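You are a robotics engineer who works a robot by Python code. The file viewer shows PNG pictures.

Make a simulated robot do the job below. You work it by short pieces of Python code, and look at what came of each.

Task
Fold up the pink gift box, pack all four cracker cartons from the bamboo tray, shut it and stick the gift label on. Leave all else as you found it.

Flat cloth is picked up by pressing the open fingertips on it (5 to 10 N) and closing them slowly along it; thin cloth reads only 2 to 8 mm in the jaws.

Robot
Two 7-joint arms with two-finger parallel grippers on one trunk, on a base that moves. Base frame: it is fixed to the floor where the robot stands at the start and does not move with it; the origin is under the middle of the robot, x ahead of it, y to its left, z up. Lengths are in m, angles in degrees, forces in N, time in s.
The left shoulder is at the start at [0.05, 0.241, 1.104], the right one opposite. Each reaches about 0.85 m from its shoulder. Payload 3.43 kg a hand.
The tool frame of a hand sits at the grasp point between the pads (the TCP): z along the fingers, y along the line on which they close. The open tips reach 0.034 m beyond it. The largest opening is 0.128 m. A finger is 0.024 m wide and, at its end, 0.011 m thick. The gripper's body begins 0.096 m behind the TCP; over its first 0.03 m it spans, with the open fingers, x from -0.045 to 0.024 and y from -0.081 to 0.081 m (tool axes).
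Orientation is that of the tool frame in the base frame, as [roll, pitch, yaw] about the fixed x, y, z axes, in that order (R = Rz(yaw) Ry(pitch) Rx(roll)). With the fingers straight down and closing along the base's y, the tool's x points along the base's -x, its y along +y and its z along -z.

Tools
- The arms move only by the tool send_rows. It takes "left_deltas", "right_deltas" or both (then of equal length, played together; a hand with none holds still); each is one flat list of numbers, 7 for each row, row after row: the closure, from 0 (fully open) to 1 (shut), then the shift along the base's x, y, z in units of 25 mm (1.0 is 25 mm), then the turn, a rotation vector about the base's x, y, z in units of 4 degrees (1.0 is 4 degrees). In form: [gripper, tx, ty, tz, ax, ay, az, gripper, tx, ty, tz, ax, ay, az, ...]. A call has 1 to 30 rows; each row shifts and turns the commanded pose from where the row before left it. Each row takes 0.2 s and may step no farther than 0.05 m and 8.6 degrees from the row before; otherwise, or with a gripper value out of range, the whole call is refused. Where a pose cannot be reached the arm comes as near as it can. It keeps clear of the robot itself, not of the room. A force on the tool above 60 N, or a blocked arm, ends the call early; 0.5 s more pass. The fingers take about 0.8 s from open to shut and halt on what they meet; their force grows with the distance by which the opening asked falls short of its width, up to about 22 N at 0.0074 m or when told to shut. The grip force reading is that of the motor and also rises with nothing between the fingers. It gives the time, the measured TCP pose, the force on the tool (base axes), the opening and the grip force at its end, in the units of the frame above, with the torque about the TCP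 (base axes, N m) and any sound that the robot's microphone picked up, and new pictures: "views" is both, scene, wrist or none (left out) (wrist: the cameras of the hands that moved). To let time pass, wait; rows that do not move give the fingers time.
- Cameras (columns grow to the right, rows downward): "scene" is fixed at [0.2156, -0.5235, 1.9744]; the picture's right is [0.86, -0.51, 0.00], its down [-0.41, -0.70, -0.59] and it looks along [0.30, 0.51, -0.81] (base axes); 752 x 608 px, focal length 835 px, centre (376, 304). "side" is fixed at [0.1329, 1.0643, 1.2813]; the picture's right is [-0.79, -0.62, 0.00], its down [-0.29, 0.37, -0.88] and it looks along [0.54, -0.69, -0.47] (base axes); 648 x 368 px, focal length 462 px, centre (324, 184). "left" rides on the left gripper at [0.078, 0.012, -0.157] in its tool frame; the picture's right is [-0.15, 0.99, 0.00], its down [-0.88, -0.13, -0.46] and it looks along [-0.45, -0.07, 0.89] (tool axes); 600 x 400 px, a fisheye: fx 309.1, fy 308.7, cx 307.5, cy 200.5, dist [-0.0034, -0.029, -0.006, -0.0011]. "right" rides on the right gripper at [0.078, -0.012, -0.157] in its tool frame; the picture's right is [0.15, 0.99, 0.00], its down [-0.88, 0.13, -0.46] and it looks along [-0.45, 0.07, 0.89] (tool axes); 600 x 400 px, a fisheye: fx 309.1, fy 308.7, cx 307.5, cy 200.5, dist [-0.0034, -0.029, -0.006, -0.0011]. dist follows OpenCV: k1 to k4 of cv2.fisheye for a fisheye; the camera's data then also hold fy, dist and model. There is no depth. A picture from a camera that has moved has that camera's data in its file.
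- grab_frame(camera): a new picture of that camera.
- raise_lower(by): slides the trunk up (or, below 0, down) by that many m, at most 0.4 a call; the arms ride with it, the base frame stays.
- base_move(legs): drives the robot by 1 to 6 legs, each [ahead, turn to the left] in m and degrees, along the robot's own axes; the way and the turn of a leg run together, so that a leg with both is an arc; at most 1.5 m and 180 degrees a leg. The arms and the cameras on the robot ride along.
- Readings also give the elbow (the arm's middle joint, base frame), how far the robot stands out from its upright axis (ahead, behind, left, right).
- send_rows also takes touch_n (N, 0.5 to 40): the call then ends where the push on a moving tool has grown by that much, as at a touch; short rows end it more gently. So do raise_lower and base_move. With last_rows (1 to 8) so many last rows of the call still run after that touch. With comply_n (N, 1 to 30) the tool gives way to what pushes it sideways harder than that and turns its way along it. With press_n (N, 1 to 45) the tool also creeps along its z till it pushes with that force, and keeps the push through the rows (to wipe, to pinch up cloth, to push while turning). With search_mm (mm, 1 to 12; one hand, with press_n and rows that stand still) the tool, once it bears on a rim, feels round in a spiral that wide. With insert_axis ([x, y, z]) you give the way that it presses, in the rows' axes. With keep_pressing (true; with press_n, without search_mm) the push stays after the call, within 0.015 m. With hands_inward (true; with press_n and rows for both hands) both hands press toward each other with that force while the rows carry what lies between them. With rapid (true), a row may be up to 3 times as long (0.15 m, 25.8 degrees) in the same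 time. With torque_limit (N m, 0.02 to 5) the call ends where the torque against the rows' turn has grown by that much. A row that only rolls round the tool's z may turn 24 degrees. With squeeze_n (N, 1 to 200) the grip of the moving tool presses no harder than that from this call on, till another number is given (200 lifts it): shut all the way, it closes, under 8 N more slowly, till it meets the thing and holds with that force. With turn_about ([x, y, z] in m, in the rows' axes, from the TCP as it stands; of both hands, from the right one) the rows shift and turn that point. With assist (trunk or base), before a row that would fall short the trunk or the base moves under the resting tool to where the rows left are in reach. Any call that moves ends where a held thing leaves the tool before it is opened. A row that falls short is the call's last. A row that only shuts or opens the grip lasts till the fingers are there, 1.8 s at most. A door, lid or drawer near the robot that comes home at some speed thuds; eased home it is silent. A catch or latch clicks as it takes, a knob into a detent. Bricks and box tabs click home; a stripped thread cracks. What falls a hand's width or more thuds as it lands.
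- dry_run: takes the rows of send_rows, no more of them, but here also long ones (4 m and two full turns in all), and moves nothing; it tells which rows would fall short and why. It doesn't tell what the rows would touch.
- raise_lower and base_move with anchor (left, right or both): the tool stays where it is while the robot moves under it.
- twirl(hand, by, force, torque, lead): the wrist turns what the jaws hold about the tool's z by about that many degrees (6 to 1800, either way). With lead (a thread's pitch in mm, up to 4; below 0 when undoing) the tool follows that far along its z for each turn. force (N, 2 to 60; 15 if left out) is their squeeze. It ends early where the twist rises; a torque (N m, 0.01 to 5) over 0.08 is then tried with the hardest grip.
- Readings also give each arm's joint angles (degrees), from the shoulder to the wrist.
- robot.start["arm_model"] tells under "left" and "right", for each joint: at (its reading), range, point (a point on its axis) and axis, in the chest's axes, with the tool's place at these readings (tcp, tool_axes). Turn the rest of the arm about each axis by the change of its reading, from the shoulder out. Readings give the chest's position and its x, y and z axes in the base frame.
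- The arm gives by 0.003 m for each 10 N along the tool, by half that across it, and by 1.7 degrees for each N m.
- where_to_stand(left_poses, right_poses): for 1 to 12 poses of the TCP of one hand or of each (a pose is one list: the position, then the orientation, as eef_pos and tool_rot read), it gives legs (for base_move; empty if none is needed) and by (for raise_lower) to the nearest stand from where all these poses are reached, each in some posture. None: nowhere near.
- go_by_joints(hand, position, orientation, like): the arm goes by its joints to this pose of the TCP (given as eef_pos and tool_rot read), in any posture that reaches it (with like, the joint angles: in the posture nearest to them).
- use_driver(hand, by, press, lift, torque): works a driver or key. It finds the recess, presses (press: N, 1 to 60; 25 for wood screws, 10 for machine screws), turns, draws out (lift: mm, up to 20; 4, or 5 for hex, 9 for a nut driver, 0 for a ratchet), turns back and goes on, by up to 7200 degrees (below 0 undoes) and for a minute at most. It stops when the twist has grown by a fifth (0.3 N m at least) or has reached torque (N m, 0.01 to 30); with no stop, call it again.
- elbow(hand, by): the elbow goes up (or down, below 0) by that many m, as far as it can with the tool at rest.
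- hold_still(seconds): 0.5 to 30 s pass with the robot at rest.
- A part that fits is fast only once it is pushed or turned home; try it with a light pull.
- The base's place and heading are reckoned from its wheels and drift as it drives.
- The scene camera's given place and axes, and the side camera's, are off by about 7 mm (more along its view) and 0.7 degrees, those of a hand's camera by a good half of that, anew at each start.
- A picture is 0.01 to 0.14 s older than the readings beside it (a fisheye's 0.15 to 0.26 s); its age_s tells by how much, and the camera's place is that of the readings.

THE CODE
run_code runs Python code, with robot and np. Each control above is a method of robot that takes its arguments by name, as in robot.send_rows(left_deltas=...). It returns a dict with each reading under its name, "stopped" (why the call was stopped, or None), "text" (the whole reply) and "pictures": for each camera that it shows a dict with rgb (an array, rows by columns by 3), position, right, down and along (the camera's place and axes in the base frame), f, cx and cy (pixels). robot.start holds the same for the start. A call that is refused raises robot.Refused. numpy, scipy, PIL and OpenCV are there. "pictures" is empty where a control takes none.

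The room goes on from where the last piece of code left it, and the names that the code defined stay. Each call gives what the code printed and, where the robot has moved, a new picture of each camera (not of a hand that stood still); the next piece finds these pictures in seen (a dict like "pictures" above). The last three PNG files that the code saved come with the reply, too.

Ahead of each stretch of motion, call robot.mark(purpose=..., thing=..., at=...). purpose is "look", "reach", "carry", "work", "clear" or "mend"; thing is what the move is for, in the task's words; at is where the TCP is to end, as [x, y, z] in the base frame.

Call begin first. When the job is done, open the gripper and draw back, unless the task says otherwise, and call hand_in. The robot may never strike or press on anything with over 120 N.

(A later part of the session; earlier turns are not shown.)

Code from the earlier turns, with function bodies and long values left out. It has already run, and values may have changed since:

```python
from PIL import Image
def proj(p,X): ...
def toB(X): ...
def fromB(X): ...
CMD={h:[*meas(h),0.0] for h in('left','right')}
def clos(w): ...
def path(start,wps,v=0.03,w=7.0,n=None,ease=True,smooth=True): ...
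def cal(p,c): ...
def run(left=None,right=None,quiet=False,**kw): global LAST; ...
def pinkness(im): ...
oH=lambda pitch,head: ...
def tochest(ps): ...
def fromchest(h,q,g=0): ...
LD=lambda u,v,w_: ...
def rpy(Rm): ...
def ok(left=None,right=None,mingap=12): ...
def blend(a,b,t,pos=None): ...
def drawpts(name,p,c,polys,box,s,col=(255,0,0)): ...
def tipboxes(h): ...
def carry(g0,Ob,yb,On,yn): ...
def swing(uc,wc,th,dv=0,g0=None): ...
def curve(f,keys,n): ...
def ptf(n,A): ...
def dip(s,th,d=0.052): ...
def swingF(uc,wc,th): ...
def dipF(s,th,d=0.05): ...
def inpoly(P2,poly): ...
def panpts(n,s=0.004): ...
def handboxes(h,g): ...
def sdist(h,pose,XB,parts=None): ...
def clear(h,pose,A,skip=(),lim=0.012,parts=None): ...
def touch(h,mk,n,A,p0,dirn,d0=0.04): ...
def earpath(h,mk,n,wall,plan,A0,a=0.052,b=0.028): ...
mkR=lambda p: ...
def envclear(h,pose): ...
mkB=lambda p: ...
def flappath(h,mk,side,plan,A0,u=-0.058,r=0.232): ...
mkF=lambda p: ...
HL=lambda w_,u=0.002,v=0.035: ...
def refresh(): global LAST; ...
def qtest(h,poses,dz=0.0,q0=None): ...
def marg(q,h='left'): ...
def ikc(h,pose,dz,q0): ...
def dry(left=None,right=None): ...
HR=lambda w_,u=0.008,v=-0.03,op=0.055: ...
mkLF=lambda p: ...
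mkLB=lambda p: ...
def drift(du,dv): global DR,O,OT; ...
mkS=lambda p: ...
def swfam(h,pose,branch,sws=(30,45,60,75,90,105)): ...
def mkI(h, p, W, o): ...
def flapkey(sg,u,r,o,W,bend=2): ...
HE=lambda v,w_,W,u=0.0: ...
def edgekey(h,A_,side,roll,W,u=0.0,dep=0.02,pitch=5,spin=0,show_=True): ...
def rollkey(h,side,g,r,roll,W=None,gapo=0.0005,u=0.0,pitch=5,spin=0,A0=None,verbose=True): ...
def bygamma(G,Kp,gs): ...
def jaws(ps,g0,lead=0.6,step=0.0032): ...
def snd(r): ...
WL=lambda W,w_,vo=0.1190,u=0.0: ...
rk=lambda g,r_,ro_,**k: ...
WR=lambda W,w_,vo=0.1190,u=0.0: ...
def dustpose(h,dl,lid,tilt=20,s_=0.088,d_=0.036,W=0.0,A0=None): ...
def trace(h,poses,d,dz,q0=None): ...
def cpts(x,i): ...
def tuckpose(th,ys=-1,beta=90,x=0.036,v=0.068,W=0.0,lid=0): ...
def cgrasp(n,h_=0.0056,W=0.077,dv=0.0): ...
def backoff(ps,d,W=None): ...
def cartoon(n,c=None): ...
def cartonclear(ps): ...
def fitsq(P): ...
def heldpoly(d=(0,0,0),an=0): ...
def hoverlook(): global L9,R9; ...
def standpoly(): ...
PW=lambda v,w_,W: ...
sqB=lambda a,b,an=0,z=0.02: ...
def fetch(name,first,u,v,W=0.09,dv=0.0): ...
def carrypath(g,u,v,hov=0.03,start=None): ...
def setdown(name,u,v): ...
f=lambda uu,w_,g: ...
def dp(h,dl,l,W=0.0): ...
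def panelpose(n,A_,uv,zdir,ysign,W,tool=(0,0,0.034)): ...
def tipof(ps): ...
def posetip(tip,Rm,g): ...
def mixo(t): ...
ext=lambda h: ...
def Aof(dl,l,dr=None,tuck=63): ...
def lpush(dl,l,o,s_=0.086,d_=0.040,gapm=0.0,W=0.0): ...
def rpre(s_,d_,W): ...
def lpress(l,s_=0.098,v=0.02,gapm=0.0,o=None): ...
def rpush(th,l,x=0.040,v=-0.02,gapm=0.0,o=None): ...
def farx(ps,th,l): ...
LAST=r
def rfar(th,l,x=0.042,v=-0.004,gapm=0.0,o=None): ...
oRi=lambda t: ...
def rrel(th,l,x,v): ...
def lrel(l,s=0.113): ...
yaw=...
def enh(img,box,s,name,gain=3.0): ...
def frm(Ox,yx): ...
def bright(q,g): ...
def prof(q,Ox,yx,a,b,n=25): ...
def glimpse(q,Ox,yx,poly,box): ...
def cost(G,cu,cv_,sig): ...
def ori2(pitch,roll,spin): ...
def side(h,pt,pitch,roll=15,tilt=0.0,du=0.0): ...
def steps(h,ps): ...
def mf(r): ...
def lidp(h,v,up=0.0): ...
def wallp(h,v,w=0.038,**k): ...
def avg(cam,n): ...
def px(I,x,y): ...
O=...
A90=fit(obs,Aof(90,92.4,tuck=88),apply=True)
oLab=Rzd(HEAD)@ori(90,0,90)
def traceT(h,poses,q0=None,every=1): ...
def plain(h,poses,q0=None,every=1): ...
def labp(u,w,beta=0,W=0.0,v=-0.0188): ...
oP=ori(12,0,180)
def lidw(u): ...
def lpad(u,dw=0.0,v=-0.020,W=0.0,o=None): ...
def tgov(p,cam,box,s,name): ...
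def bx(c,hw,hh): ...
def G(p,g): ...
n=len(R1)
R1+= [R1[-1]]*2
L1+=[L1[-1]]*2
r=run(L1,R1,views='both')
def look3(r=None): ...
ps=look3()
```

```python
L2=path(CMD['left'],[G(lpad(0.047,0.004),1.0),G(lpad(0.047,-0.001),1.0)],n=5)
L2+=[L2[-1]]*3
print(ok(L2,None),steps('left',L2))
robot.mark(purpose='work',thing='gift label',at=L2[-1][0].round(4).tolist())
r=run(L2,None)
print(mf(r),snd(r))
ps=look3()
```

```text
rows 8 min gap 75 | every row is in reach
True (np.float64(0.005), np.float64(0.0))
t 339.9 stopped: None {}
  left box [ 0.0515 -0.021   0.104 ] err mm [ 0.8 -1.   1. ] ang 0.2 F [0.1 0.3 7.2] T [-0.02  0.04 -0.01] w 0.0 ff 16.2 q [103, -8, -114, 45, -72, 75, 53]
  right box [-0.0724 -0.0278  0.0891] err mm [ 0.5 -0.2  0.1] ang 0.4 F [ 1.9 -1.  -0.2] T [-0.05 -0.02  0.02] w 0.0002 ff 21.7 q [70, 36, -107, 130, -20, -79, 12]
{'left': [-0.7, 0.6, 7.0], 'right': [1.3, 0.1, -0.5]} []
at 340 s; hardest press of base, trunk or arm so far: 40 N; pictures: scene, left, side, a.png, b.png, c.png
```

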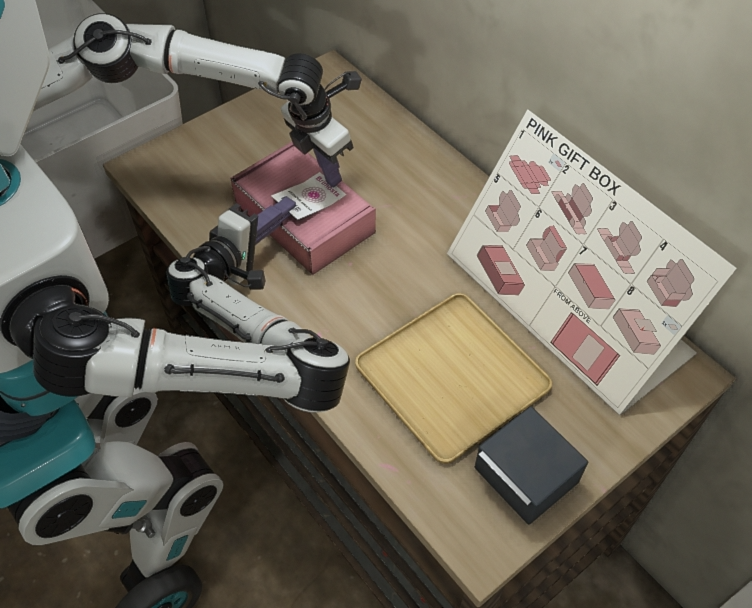

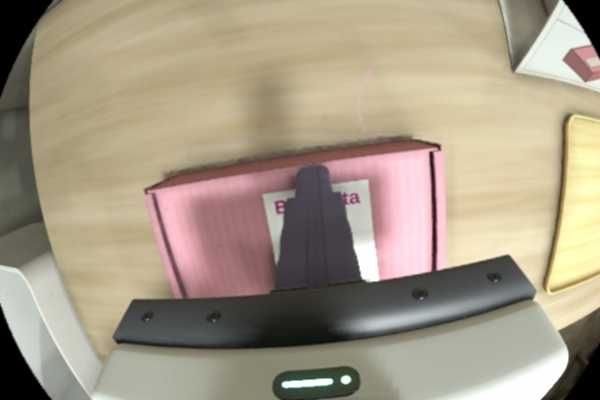

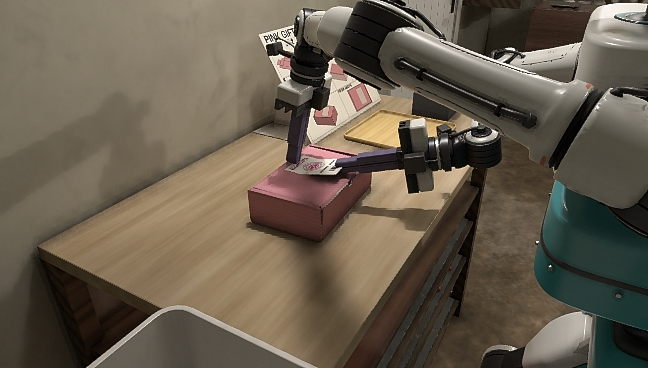

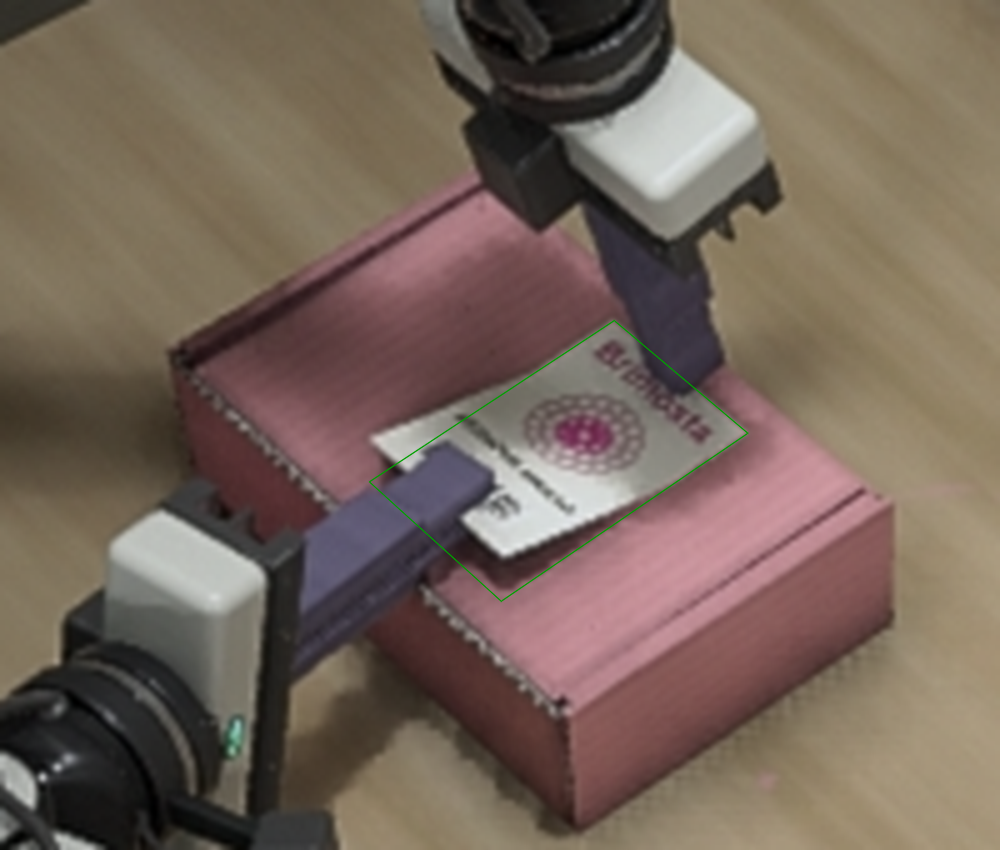

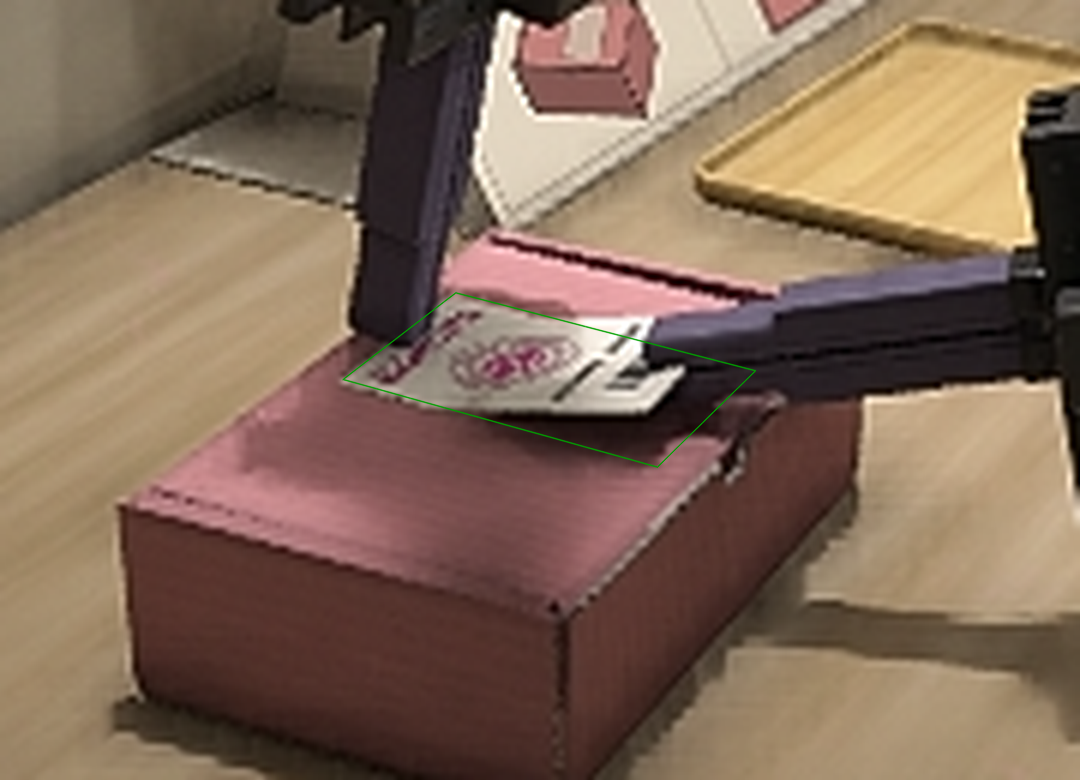

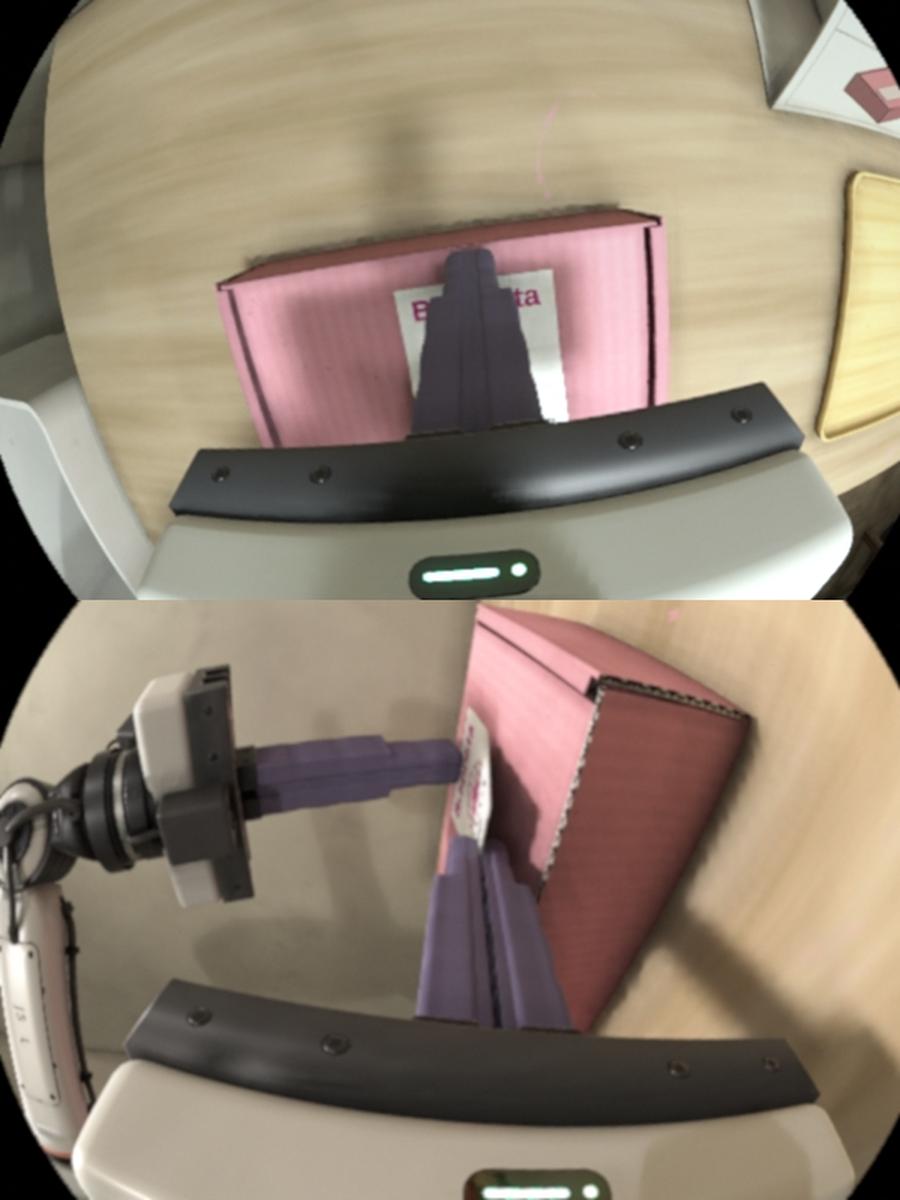

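```python
W6=0.006
start=CMD['right']
o=labp(-0.041,0.0825,14,W6)
R2=[o,o]+path(o,[labp(-0.066,0.086,17,W6),labp(-0.090,0.085,21,W6),labp(-0.092,0.060,24,0.002),labp(-0.0845,0.055,24,0.0)],v=0.014,w=4)
R2=jaws(R2,clos(W6)); R2[0]=o;R2[1]=o
R2+=[(R2[-1][0],R2[-1][1],1.0)]*2
print(ok(None,R2),steps('right',R2))
plain('right',R2)
for p in R2: print(toB(p[0]+p[1]@[0,0,.034]).round(4),round((1-p[2])*128,1),clear('right',p,A90), envclear('right',p))
```

```text
rows 12 min gap 73 | every row is in reach
True (np.float64(0.012), np.float64(2.1))
    [ 0.013 -0.088  0.083] [70, 36, -107, 130, -19, -79, 12] err 0.0 0.0 elbow [-0.2  -0.46  0.21]
    [ 0.013 -0.088  0.083] [70, 36, -107, 130, -19, -79, 12] err 0.0 0.0 elbow [-0.2  -0.46  0.21]
    [ 0.008 -0.088  0.083] [70, 36, -107, 131, -19, -80, 11] err 0.0 0.0 elbow [-0.2  -0.46  0.21]
    [-0.002 -0.089  0.085] [70, 37, -106, 134, -17, -82, 11] err 0.0 0.0 elbow [-0.2  -0.46  0.21]
    [-0.015 -0.089  0.086] [70, 37, -106, 136, -15, -84, 10] err 0.0 0.0 elbow [-0.2  -0.46  0.21]
    [-0.027 -0.09   0.085] [70, 36, -105, 138, -12, -86, 9] err 0.0 0.0 elbow [-0.2  -0.46  0.21]
    [-0.035 -0.09   0.079] [70, 36, -105, 139, -11, -86, 9] err 0.0 0.0 elbow [-0.2  -0.46  0.21]
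    [-0.036 -0.09   0.067] [69, 36, -105, 139, -10, -86, 10] err 0.0 0.0 elbow [-0.2  -0.46  0.21]
    [-0.034 -0.09   0.058] [69, 37, -106, 137, -10, -84, 10] err 0.0 0.0 elbow [-0.2  -0.46  0.2 ]
    [-0.03  -0.09   0.055] [68, 37, -106, 136, -10, -83, 10] err 0.0 0.0 elbow [-0.2  -0.46  0.2 ]
    [-0.03  -0.09   0.055] [68, 37, -106, 136, -10, -83, 10] err 0.0 0.0 elbow [-0.2  -0.46  0.2 ]
    [-0.03  -0.09   0.055] [68, 37, -106, 136, -10, -83, 10] err 0.0 0.0 elbow [-0.2  -0.46  0.2 ]
[-0.041  -0.0188  0.0825] 6.0 {'F': (4, 'f+r'), 'lid': (6, 'f+'), 'tuck': (10, 'f+r')} {}
[-0.041  -0.0188  0.0825] 6.0 {'F': (4, 'f+r'), 'lid': (6, 'f+'), 'tuck': (10, 'f+r')} {}
[-0.046  -0.0188  0.0832] 6.0 {'F': (5, 'f+r'), 'lid': (7, 'f+')} {}
[-0.0565 -0.0188  0.0847] 6.0 {'F': (8, 'f+'), 'lid': (9, 'f+')} {}
[-0.069  -0.0188  0.0856] 6.0 {'F': (6, 'f+'), 'lid': (8, 'f+'), 'tuck': (10, 'f+')} {}
[-0.0816 -0.0188  0.0852] 6.0 {'F': (7, 'f+')} {}
[-0.0891 -0.0188  0.0788] 6.0 {} {}
[-0.0909 -0.0188  0.0672] 1.9 {'F': (9, 'f-')} {}
[-0.0884 -0.0188  0.0579] 1.9 {'F': (4, 'f-'), 'lid': (12, 'f-'), 'tuck': (10, 'f-')} {}
[-0.0845 -0.0188  0.055 ] 1.9 {'F': (3, 'f-'), 'lid': (8, 'f-'), 'tuck': (5, 'f-')} {}
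[-0.0845 -0.0188  0.055 ] 0.0 {'F': (3, 'f-'), 'lid': (8, 'f-'), 'tuck': (6, 'f-')} {}
[-0.0845 -0.0188  0.055 ] 0.0 {'F': (3, 'f-'), 'lid': (8, 'f-'), 'tuck': (6, 'f-')} {}
at 340 s; hardest press of base, trunk or arm so far: 40 N; pictures: scene, side
```

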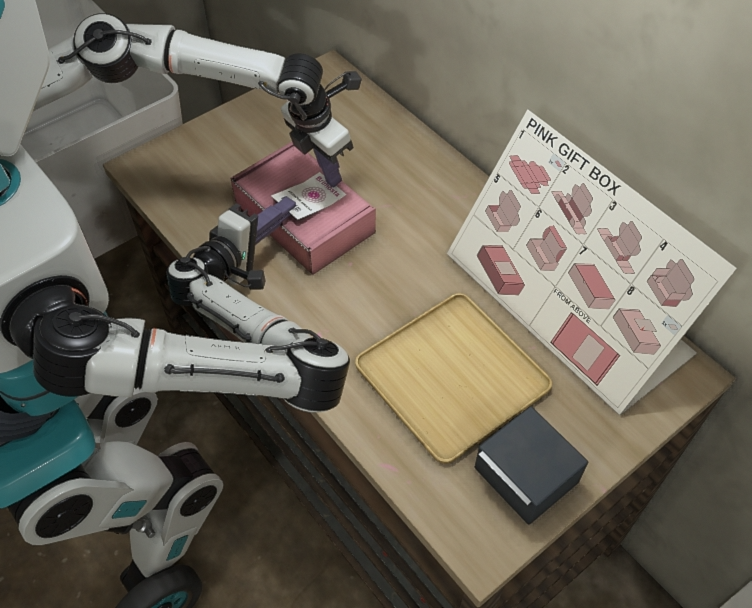

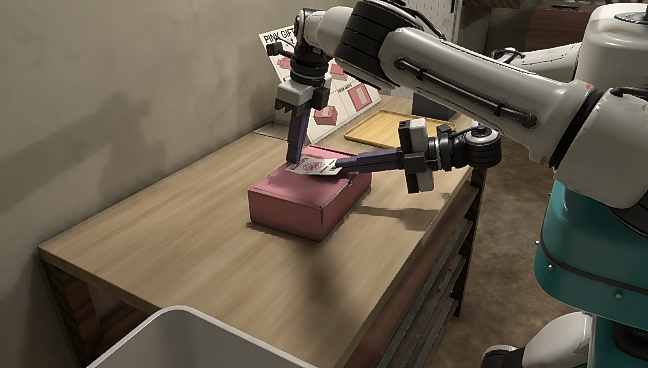

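```python
o=(CMD['right'][0],CMD['right'][1],clos(W6))
R2=[o]+path(o,[labp(-0.066,0.086,17,W6),labp(-0.090,0.085,21,W6),labp(-0.092,0.060,24,W6),labp(-0.0835,0.054,24,W6)],v=0.014,w=4)
R2+=[R2[-1]]*2
print(ok(None,R2),steps('right',R2))
cl=[clear('right',p,A90) for p in R2]; print(cl[-3:], min(v[0] for c in cl for v in c.values()))
robot.mark(purpose='clear',thing='gift label',at=R2[-1][0].round(4).tolist())
r=run(None,R2,touch_n=None) if False else run(None,R2)
print(mf(r),snd(r))
ps=look3()
```

```text
rows 11 min gap 73 | every row is in reach
True (np.float64(0.013), np.float64(2.2))
[{'F': (2, 'f-'), 'lid': (6, 'f-'), 'tuck': (4, 'f-')}, {'F': (2, 'f-'), 'lid': (6, 'f-'), 'tuck': (4, 'f-')}, {'F': (2, 'f-'), 'lid': (6, 'f-'), 'tuck': (4, 'f-')}] 2
t 342.7 stopped: None {}
  left box [ 0.0514 -0.021   0.104 ] err mm [ 0.7 -1.   1. ] ang 0.4 F [-0.6  0.2  5.9] T [0.05 0.02 0.  ] w 0.0 ff 15.5 q [103, -8, -114, 45, -72, 74, 53]
  right box [-0.1156 -0.026   0.0713] err mm [-2.1  1.6  3.9] ang 0.4 F [-4.5 -1.1  2.5] T [-0.01 -0.11 -0.04] w 0.0068 ff 1.1 q [67, 37, -105, 136, -11, -84, 10]
{'left': [-0.1, 0.2, 6.2], 'right': [-3.6, -0.9, 3.1]} []
at 343 s; hardest press of base, trunk or arm so far: 40 N; pictures: scene, right, side, a.png, b.png, c.png
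```

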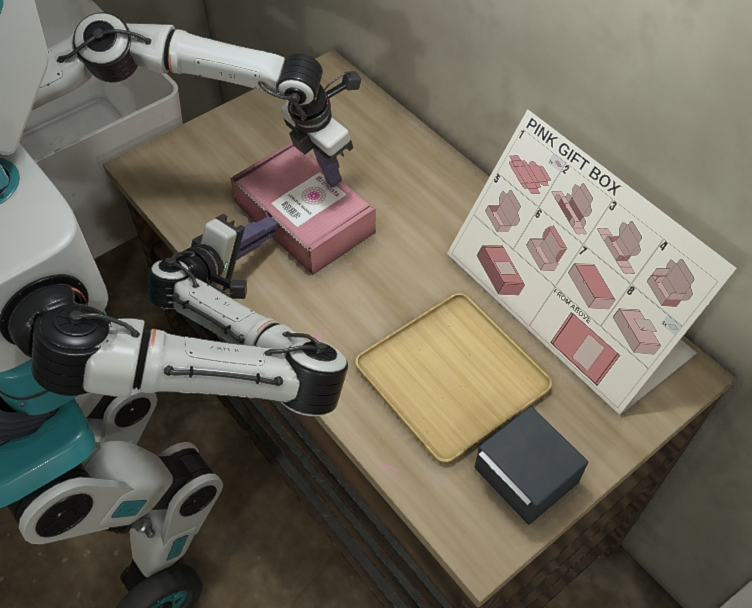

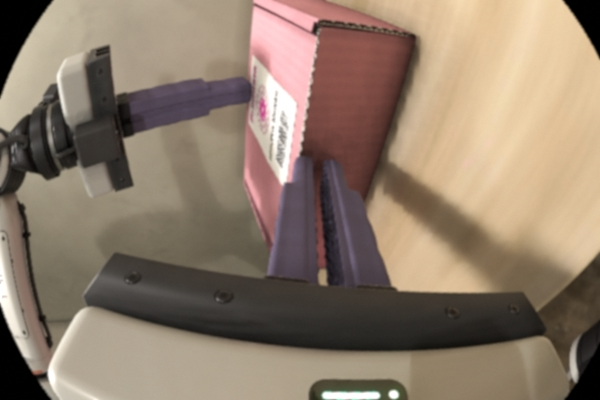

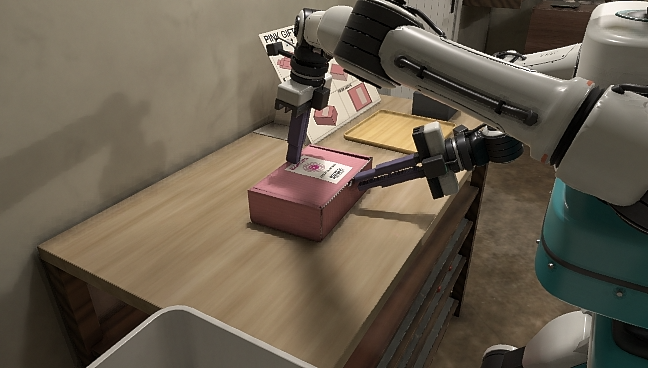

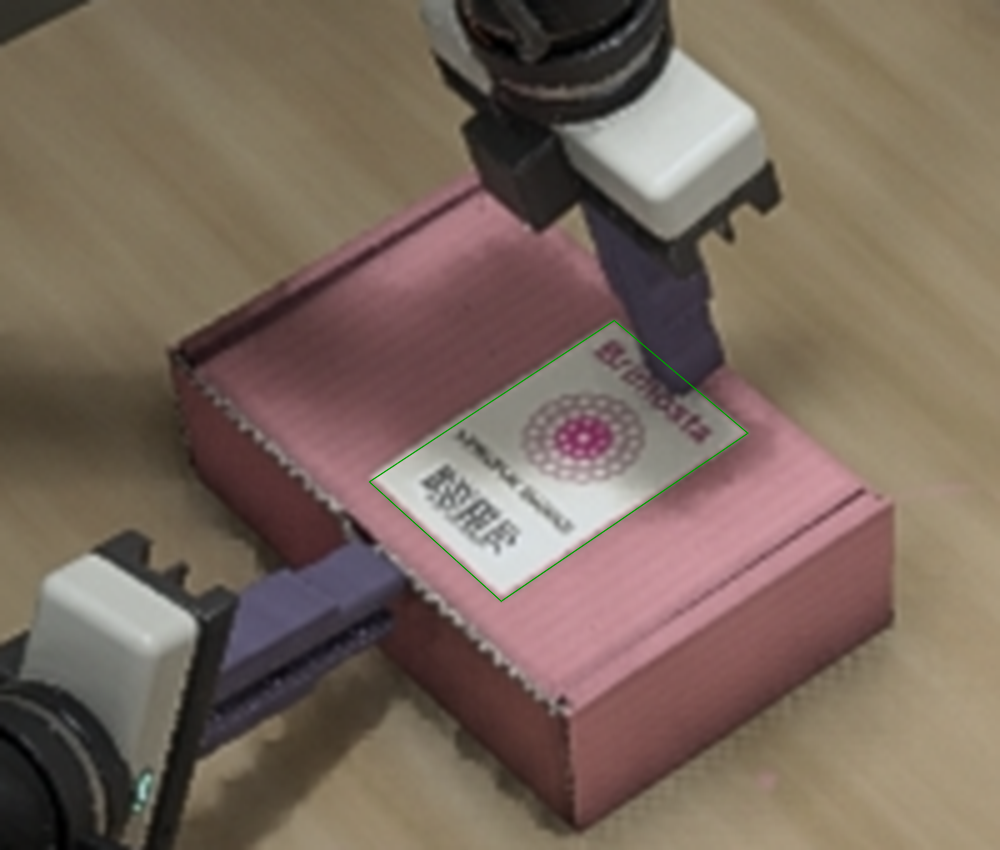

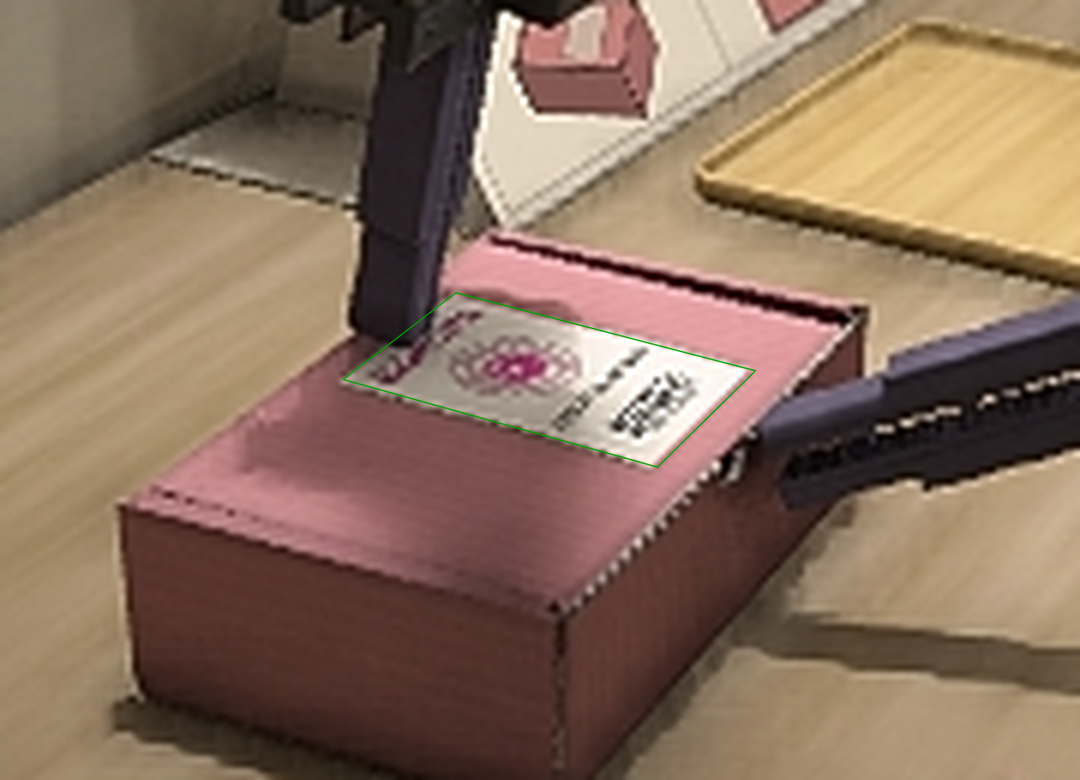

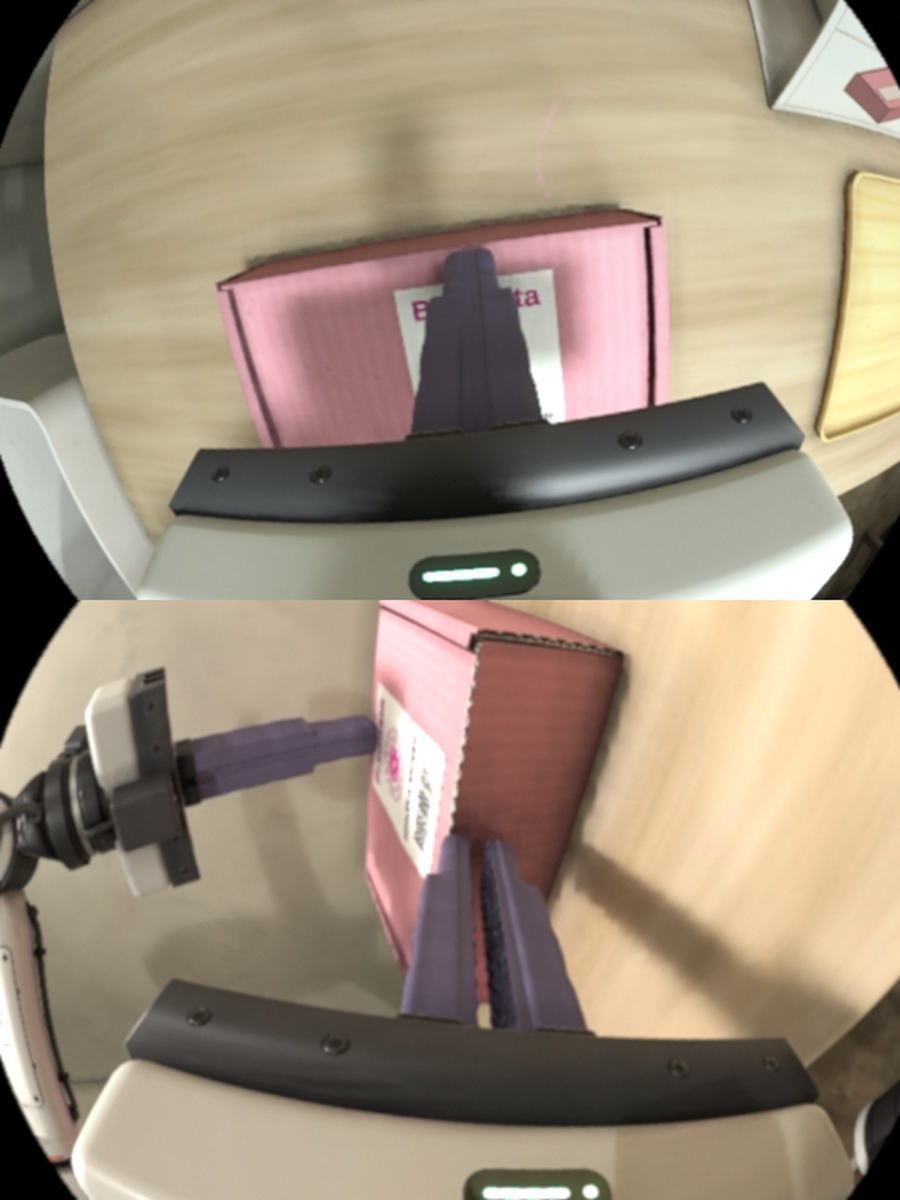

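```python
L3=path(CMD['left'],[G(lpad(-0.056,-0.001),1.0)],v=0.007)
L3+=[L3[-1]]*2
print(ok(L3,None),steps('left',L3))
plain('left',L3[::3]+L3[-1:])
print([envclear('left',p) for p in L3[::4]], clear('left',L3[-1],A90))
print(robot.grab_frame(camera='scene')['text'][:100]); print(LAST['text'])
```

```text
rows 19 min gap 17 | every row is in reach
True (np.float64(0.007), np.float64(0.0))
    [ 0.109 -0.084  0.07 ] [103, -8, -114, 46, -72, 74, 54] err 0.0 0.0 elbow [-0.16  0.13  0.37]
    [ 0.09  -0.085  0.069] [105, -6, -114, 55, -73, 73, 59] err 0.0 0.0 elbow [-0.16  0.14  0.38]
    [ 0.071 -0.086  0.068] [107, -4, -114, 62, -73, 72, 64] err 0.0 0.0 elbow [-0.16  0.15  0.39]
    [ 0.051 -0.087  0.067] [109, -2, -115, 68, -74, 70, 68] err 0.0 0.0 elbow [-0.16  0.16  0.4 ]
    [ 0.031 -0.088  0.066] [110, -1, -115, 74, -74, 69, 73] err 0.0 0.0 elbow [-0.16  0.17  0.41]
    [ 0.012 -0.089  0.066] [112, 0, -115, 79, -75, 69, 76] err 0.0 0.0 elbow [-0.16  0.17  0.41]
    [ 0.009 -0.089  0.065] [112, 0, -115, 80, -75, 69, 77] err 0.0 0.0 elbow [-0.16  0.17  0.42]
    [ 0.009 -0.089  0.065] [112, 0, -115, 80, -75, 69, 77] err 0.0 0.0 elbow [-0.16  0.17  0.42]
[{}, {}, {}, {}, {}] {'lid': (1, 'f+')}
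taken
t: 342.7
left_eef_pos: [0.7087, 0.4246, 0.9062]
left_tool_rot: [-180.0, -12.2, 10.8]
left_contact_force: [-0.6, 0.1, 5.9]
left_mean force: [-0.15, 0.14, 6.18]
left_wrist_torque: [0.05, 0.03, 0.0]
left_grip_width: 0.0
left_finger_force: 15.5
left_joint angles: [103.2, -8.5, -113.8, 45.3, -72.1, 74.4, 53.1]
left_elbow: [0.4217, 0.5966, 1.1706]
right_eef_pos: [0.5458, 0.3876, 0.8735]
right_tool_rot: [-112.9, 6.2, -65.1]
right_contact_force: [-4.2, -1.9, 2.5]
right_mean force: [-3.31, -1.59, 3.08]
right_wrist_torque: [0.01, -0.11, -0.04]
right_grip_width: 0.0068
right_finger_force: 1.1
right_joint angles: [67.3, 36.6, -105.3, 136.4, -11.0, -83.6, 10.0]
right_elbow: [0.4516, 0.0065, 1.005]
right joints allow a turn about the tool's z of: [240.0, -230.0]
trunk travel left (down, up): [-0.278, 0.123]
robot x, y, heading: [0.1039, 0.3688, 9.0]
stands out: [0.667, 0.28, 0.299, 0.475]
chest position: [0.1041, 0.3688, 1.1084]
chest axes: [[0.9884, 0.152, 0.0012], [-0.152, 0.9884, 0.0], [-0.0012, -0.0002, 1.0]]
hardest press of base, trunk or arm so far: 40 N
stops so far: 1
at 343 s; hardest press of base, trunk or arm so far: 40 N; pictures: scene, side
```

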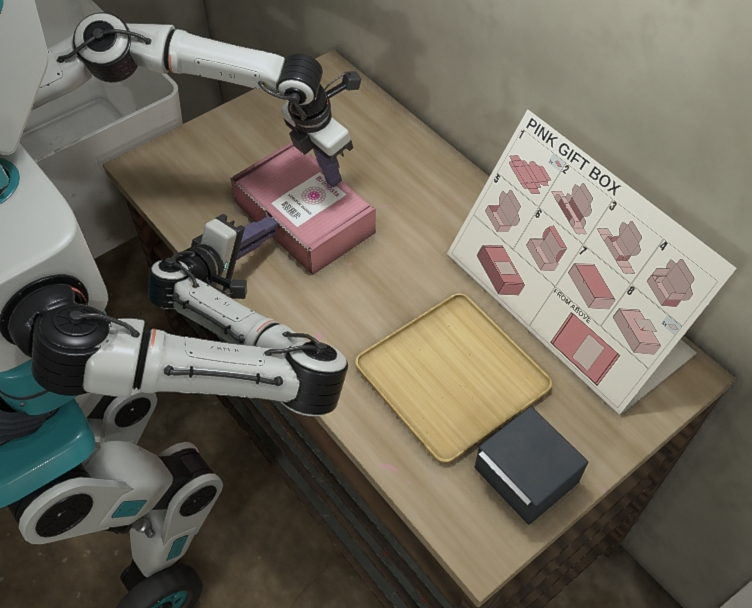

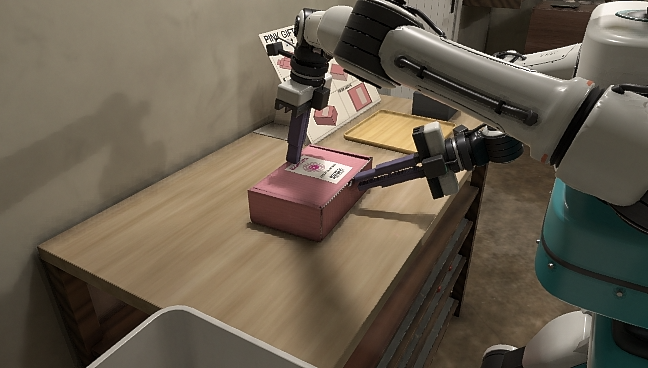

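```python
robot.mark(purpose='work',thing='gift label',at=L3[-1][0].round(4).tolist())
r=run(L3,None)
print(mf(r),snd(r))
ps=look3()
```

```text
t 346.6 stopped: None {}
  left box [-0.0483 -0.0203  0.1008] err mm [ 4.  -0.3  2.1] ang 0.7 F [3.8 0.4 8. ] T [ 0.01 -0.1   0.04] w 0.0 ff 16.0 q [113, 0, -115, 80, -74, 68, 76]
  right box [-0.1153 -0.0261  0.0711] err mm [-1.8  1.5  3.7] ang 0.3 F [-4.  -0.   3.2] T [ 0.01 -0.12  0.01] w 0.0068 ff 0.7 q [69, 36, -106, 137, -10, -84, 11]
{'left': [3.6, -0.5, 8.3], 'right': [-4.0, -0.1, 2.6]} []
at 347 s; hardest press of base, trunk or arm so far: 40 N; pictures: scene, left, side, a.png, b.png, c.png
```

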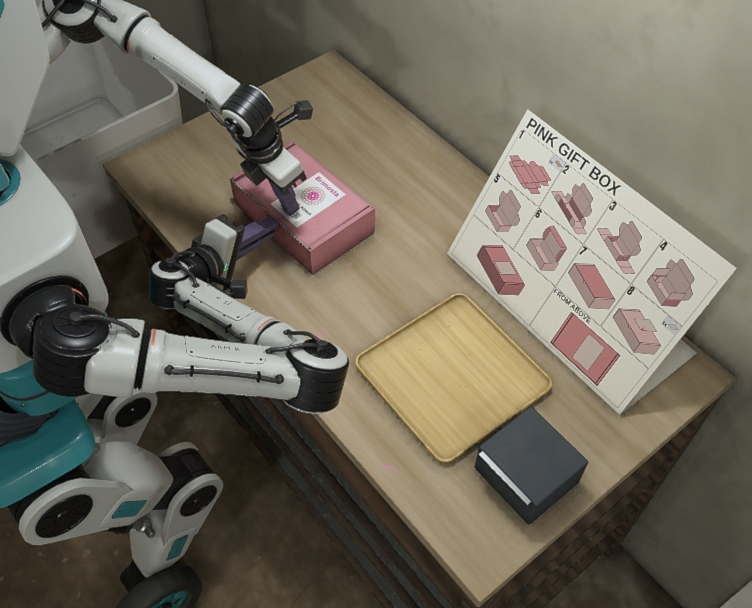

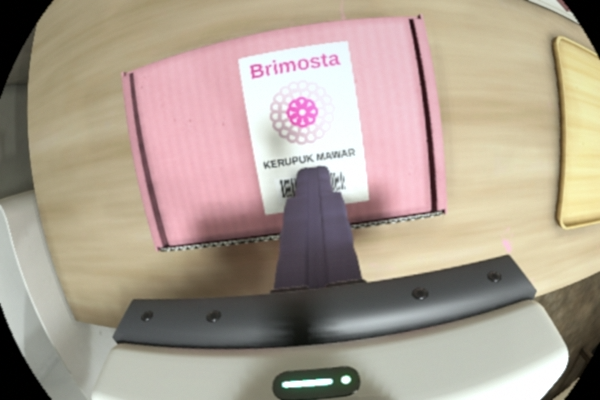

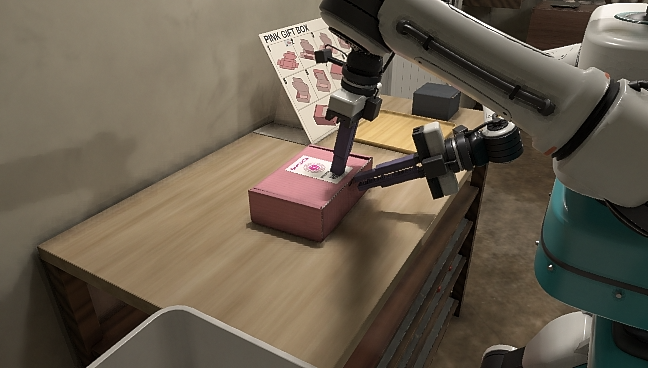

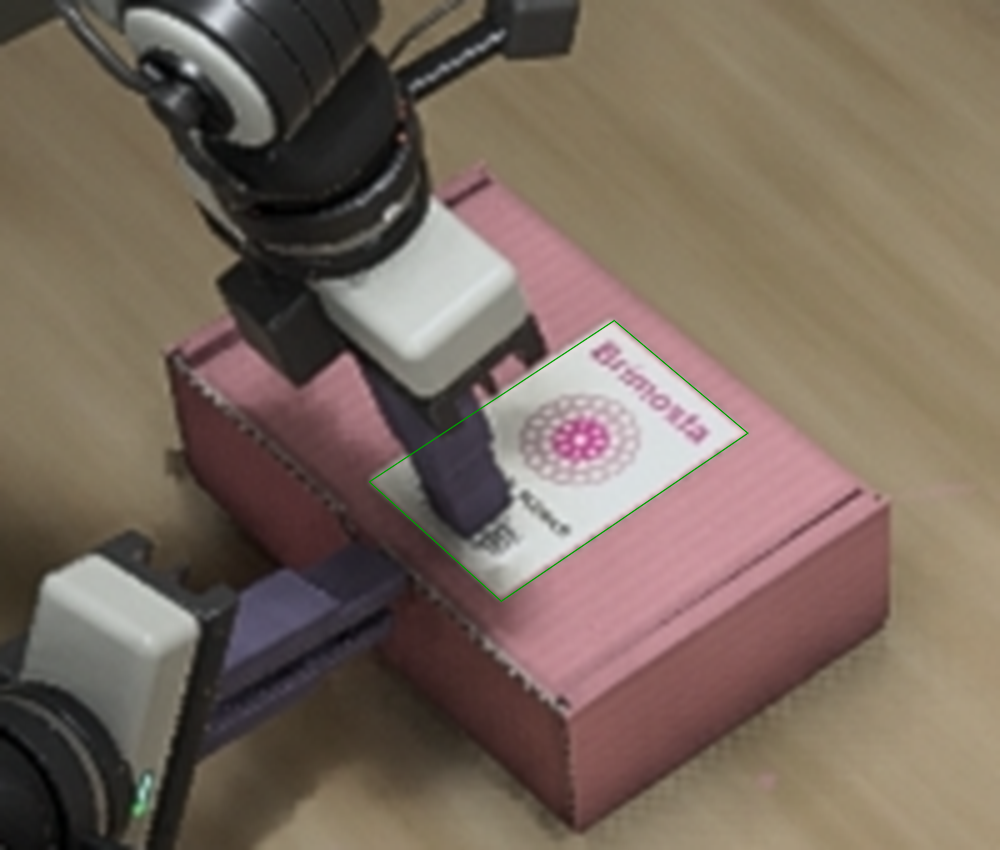

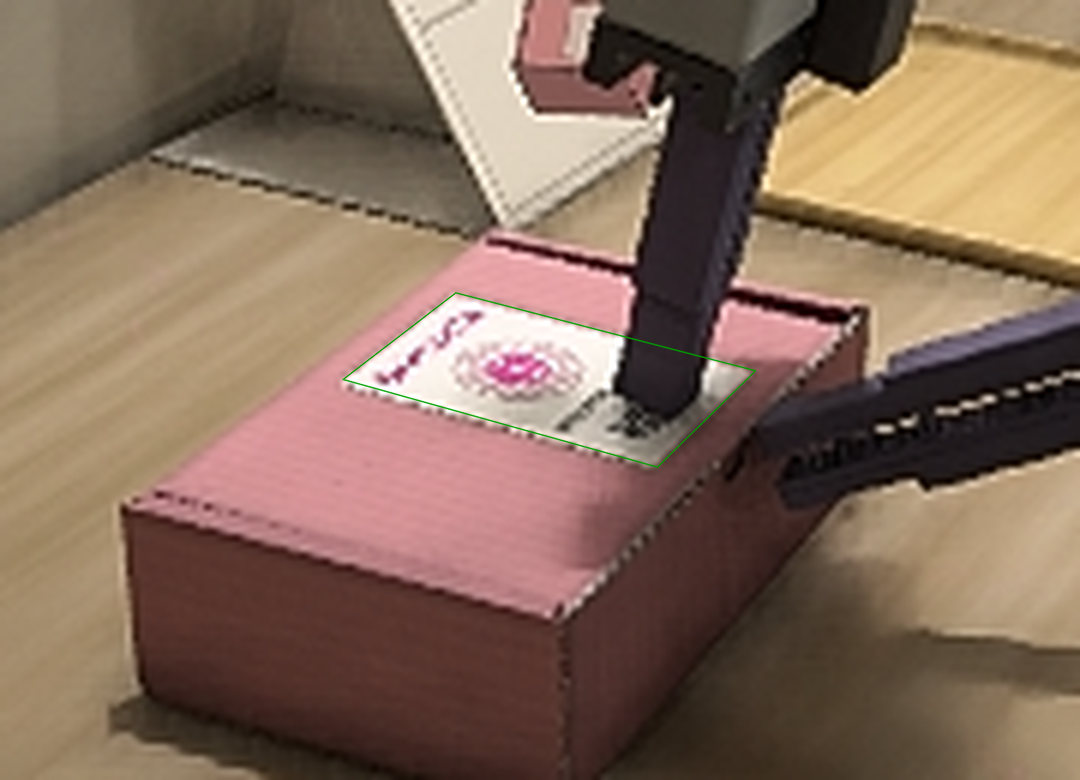

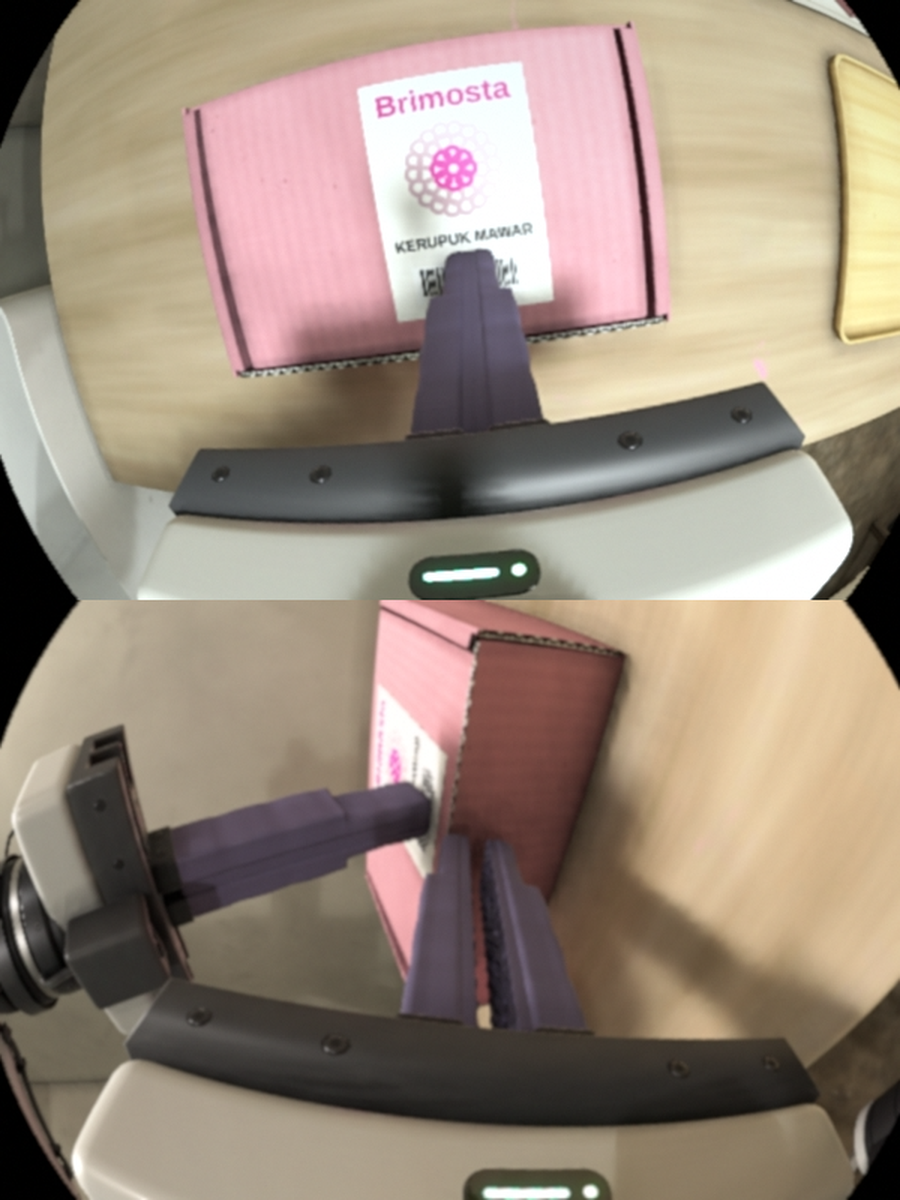

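```python
Ws=0.044
back=path(CMD['left'],[lpad(-0.050,0.011,W=0.004),lpad(0.0,0.014,W=Ws),lpad(0.050,0.011,W=Ws),lpad(0.051,0.002,W=Ws)],v=0.02,w=7)
back=[(p[0],p[1],1.0 if i==0 else clos(Ws)) for i,p in enumerate(back)]
dn=[lpad(0.051,-0.0015,W=Ws)]*2
st=path(dn[-1],[lpad(-0.059,-0.001,W=Ws)],v=0.008)
L4=back+dn+st+[st[-1]]*2
print(len(back),len(st),len(L4))
for p in L4[:12]: print((toB(p[0]+p[1]@[-.011,0,.034])).round(4),round((1-p[2])*128))
print(ok(L4,None),steps('left',L4))
```

```text
8 16 28
[-0.0524 -0.02    0.0695] 0
[-0.0397 -0.02    0.0759] 44
[-0.0212 -0.02    0.0783] 44
[-0.0024 -0.02    0.0798] 44
[ 0.0165 -0.02    0.0802] 44
[ 0.0354 -0.02    0.0798] 44
[ 0.0483 -0.02    0.0761] 44
[ 0.051  -0.02    0.0706] 44
[ 0.051  -0.02    0.0671] 44
[ 0.051  -0.02    0.0671] 44
[ 0.048 -0.02   0.067] 44
[ 0.0415 -0.02    0.0668] 44
rows 28 min gap 18 | every row is in reach
True (np.float64(0.019), np.float64(0.0))
at 347 s; hardest press of base, trunk or arm so far: 40 N; pictures: scene, side
```

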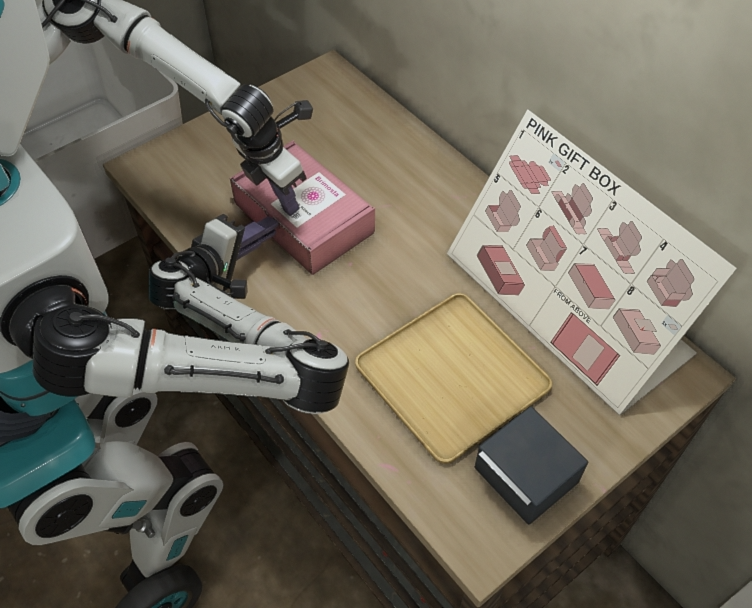

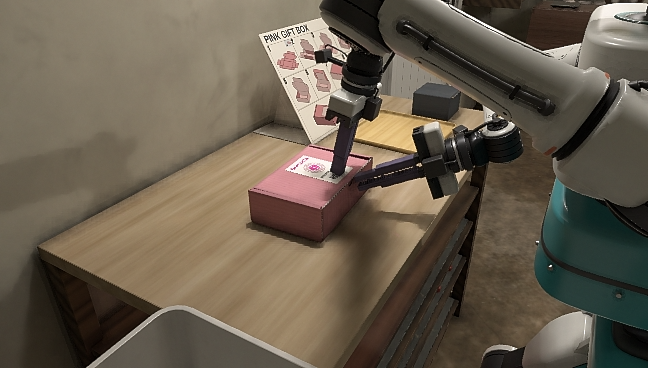

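```python
robot.mark(purpose='work',thing='gift label',at=L4[-1][0].round(4).tolist())
r=run(L4,None)
print(mf(r),snd(r))
ps=look3()
```

```text
t 352.3 stopped: None {}
  left box [-0.051  -0.0219  0.1004] err mm [ 4.3 -1.9  1.8] ang 0.8 F [3.2 0.3 7.6] T [-0.18 -0.05  0.1 ] w 0.044 ff 0.2 q [113, 0, -115, 80, -74, 68, 77]
  right box [-0.1149 -0.0263  0.0691] err mm [-1.4  1.3  1.7] ang 0.2 F [-3.1 -0.6  2.2] T [ 0.   -0.13  0.01] w 0.0067 ff 1.0 q [68, 36, -106, 136, -10, -84, 11]
{'left': [4.2, 0.5, 8.1], 'right': [-3.5, -0.0, 2.5]} []
at 352 s; hardest press of base, trunk or arm so far: 40 N; pictures: scene, left, side, a.png, b.png, c.png
```

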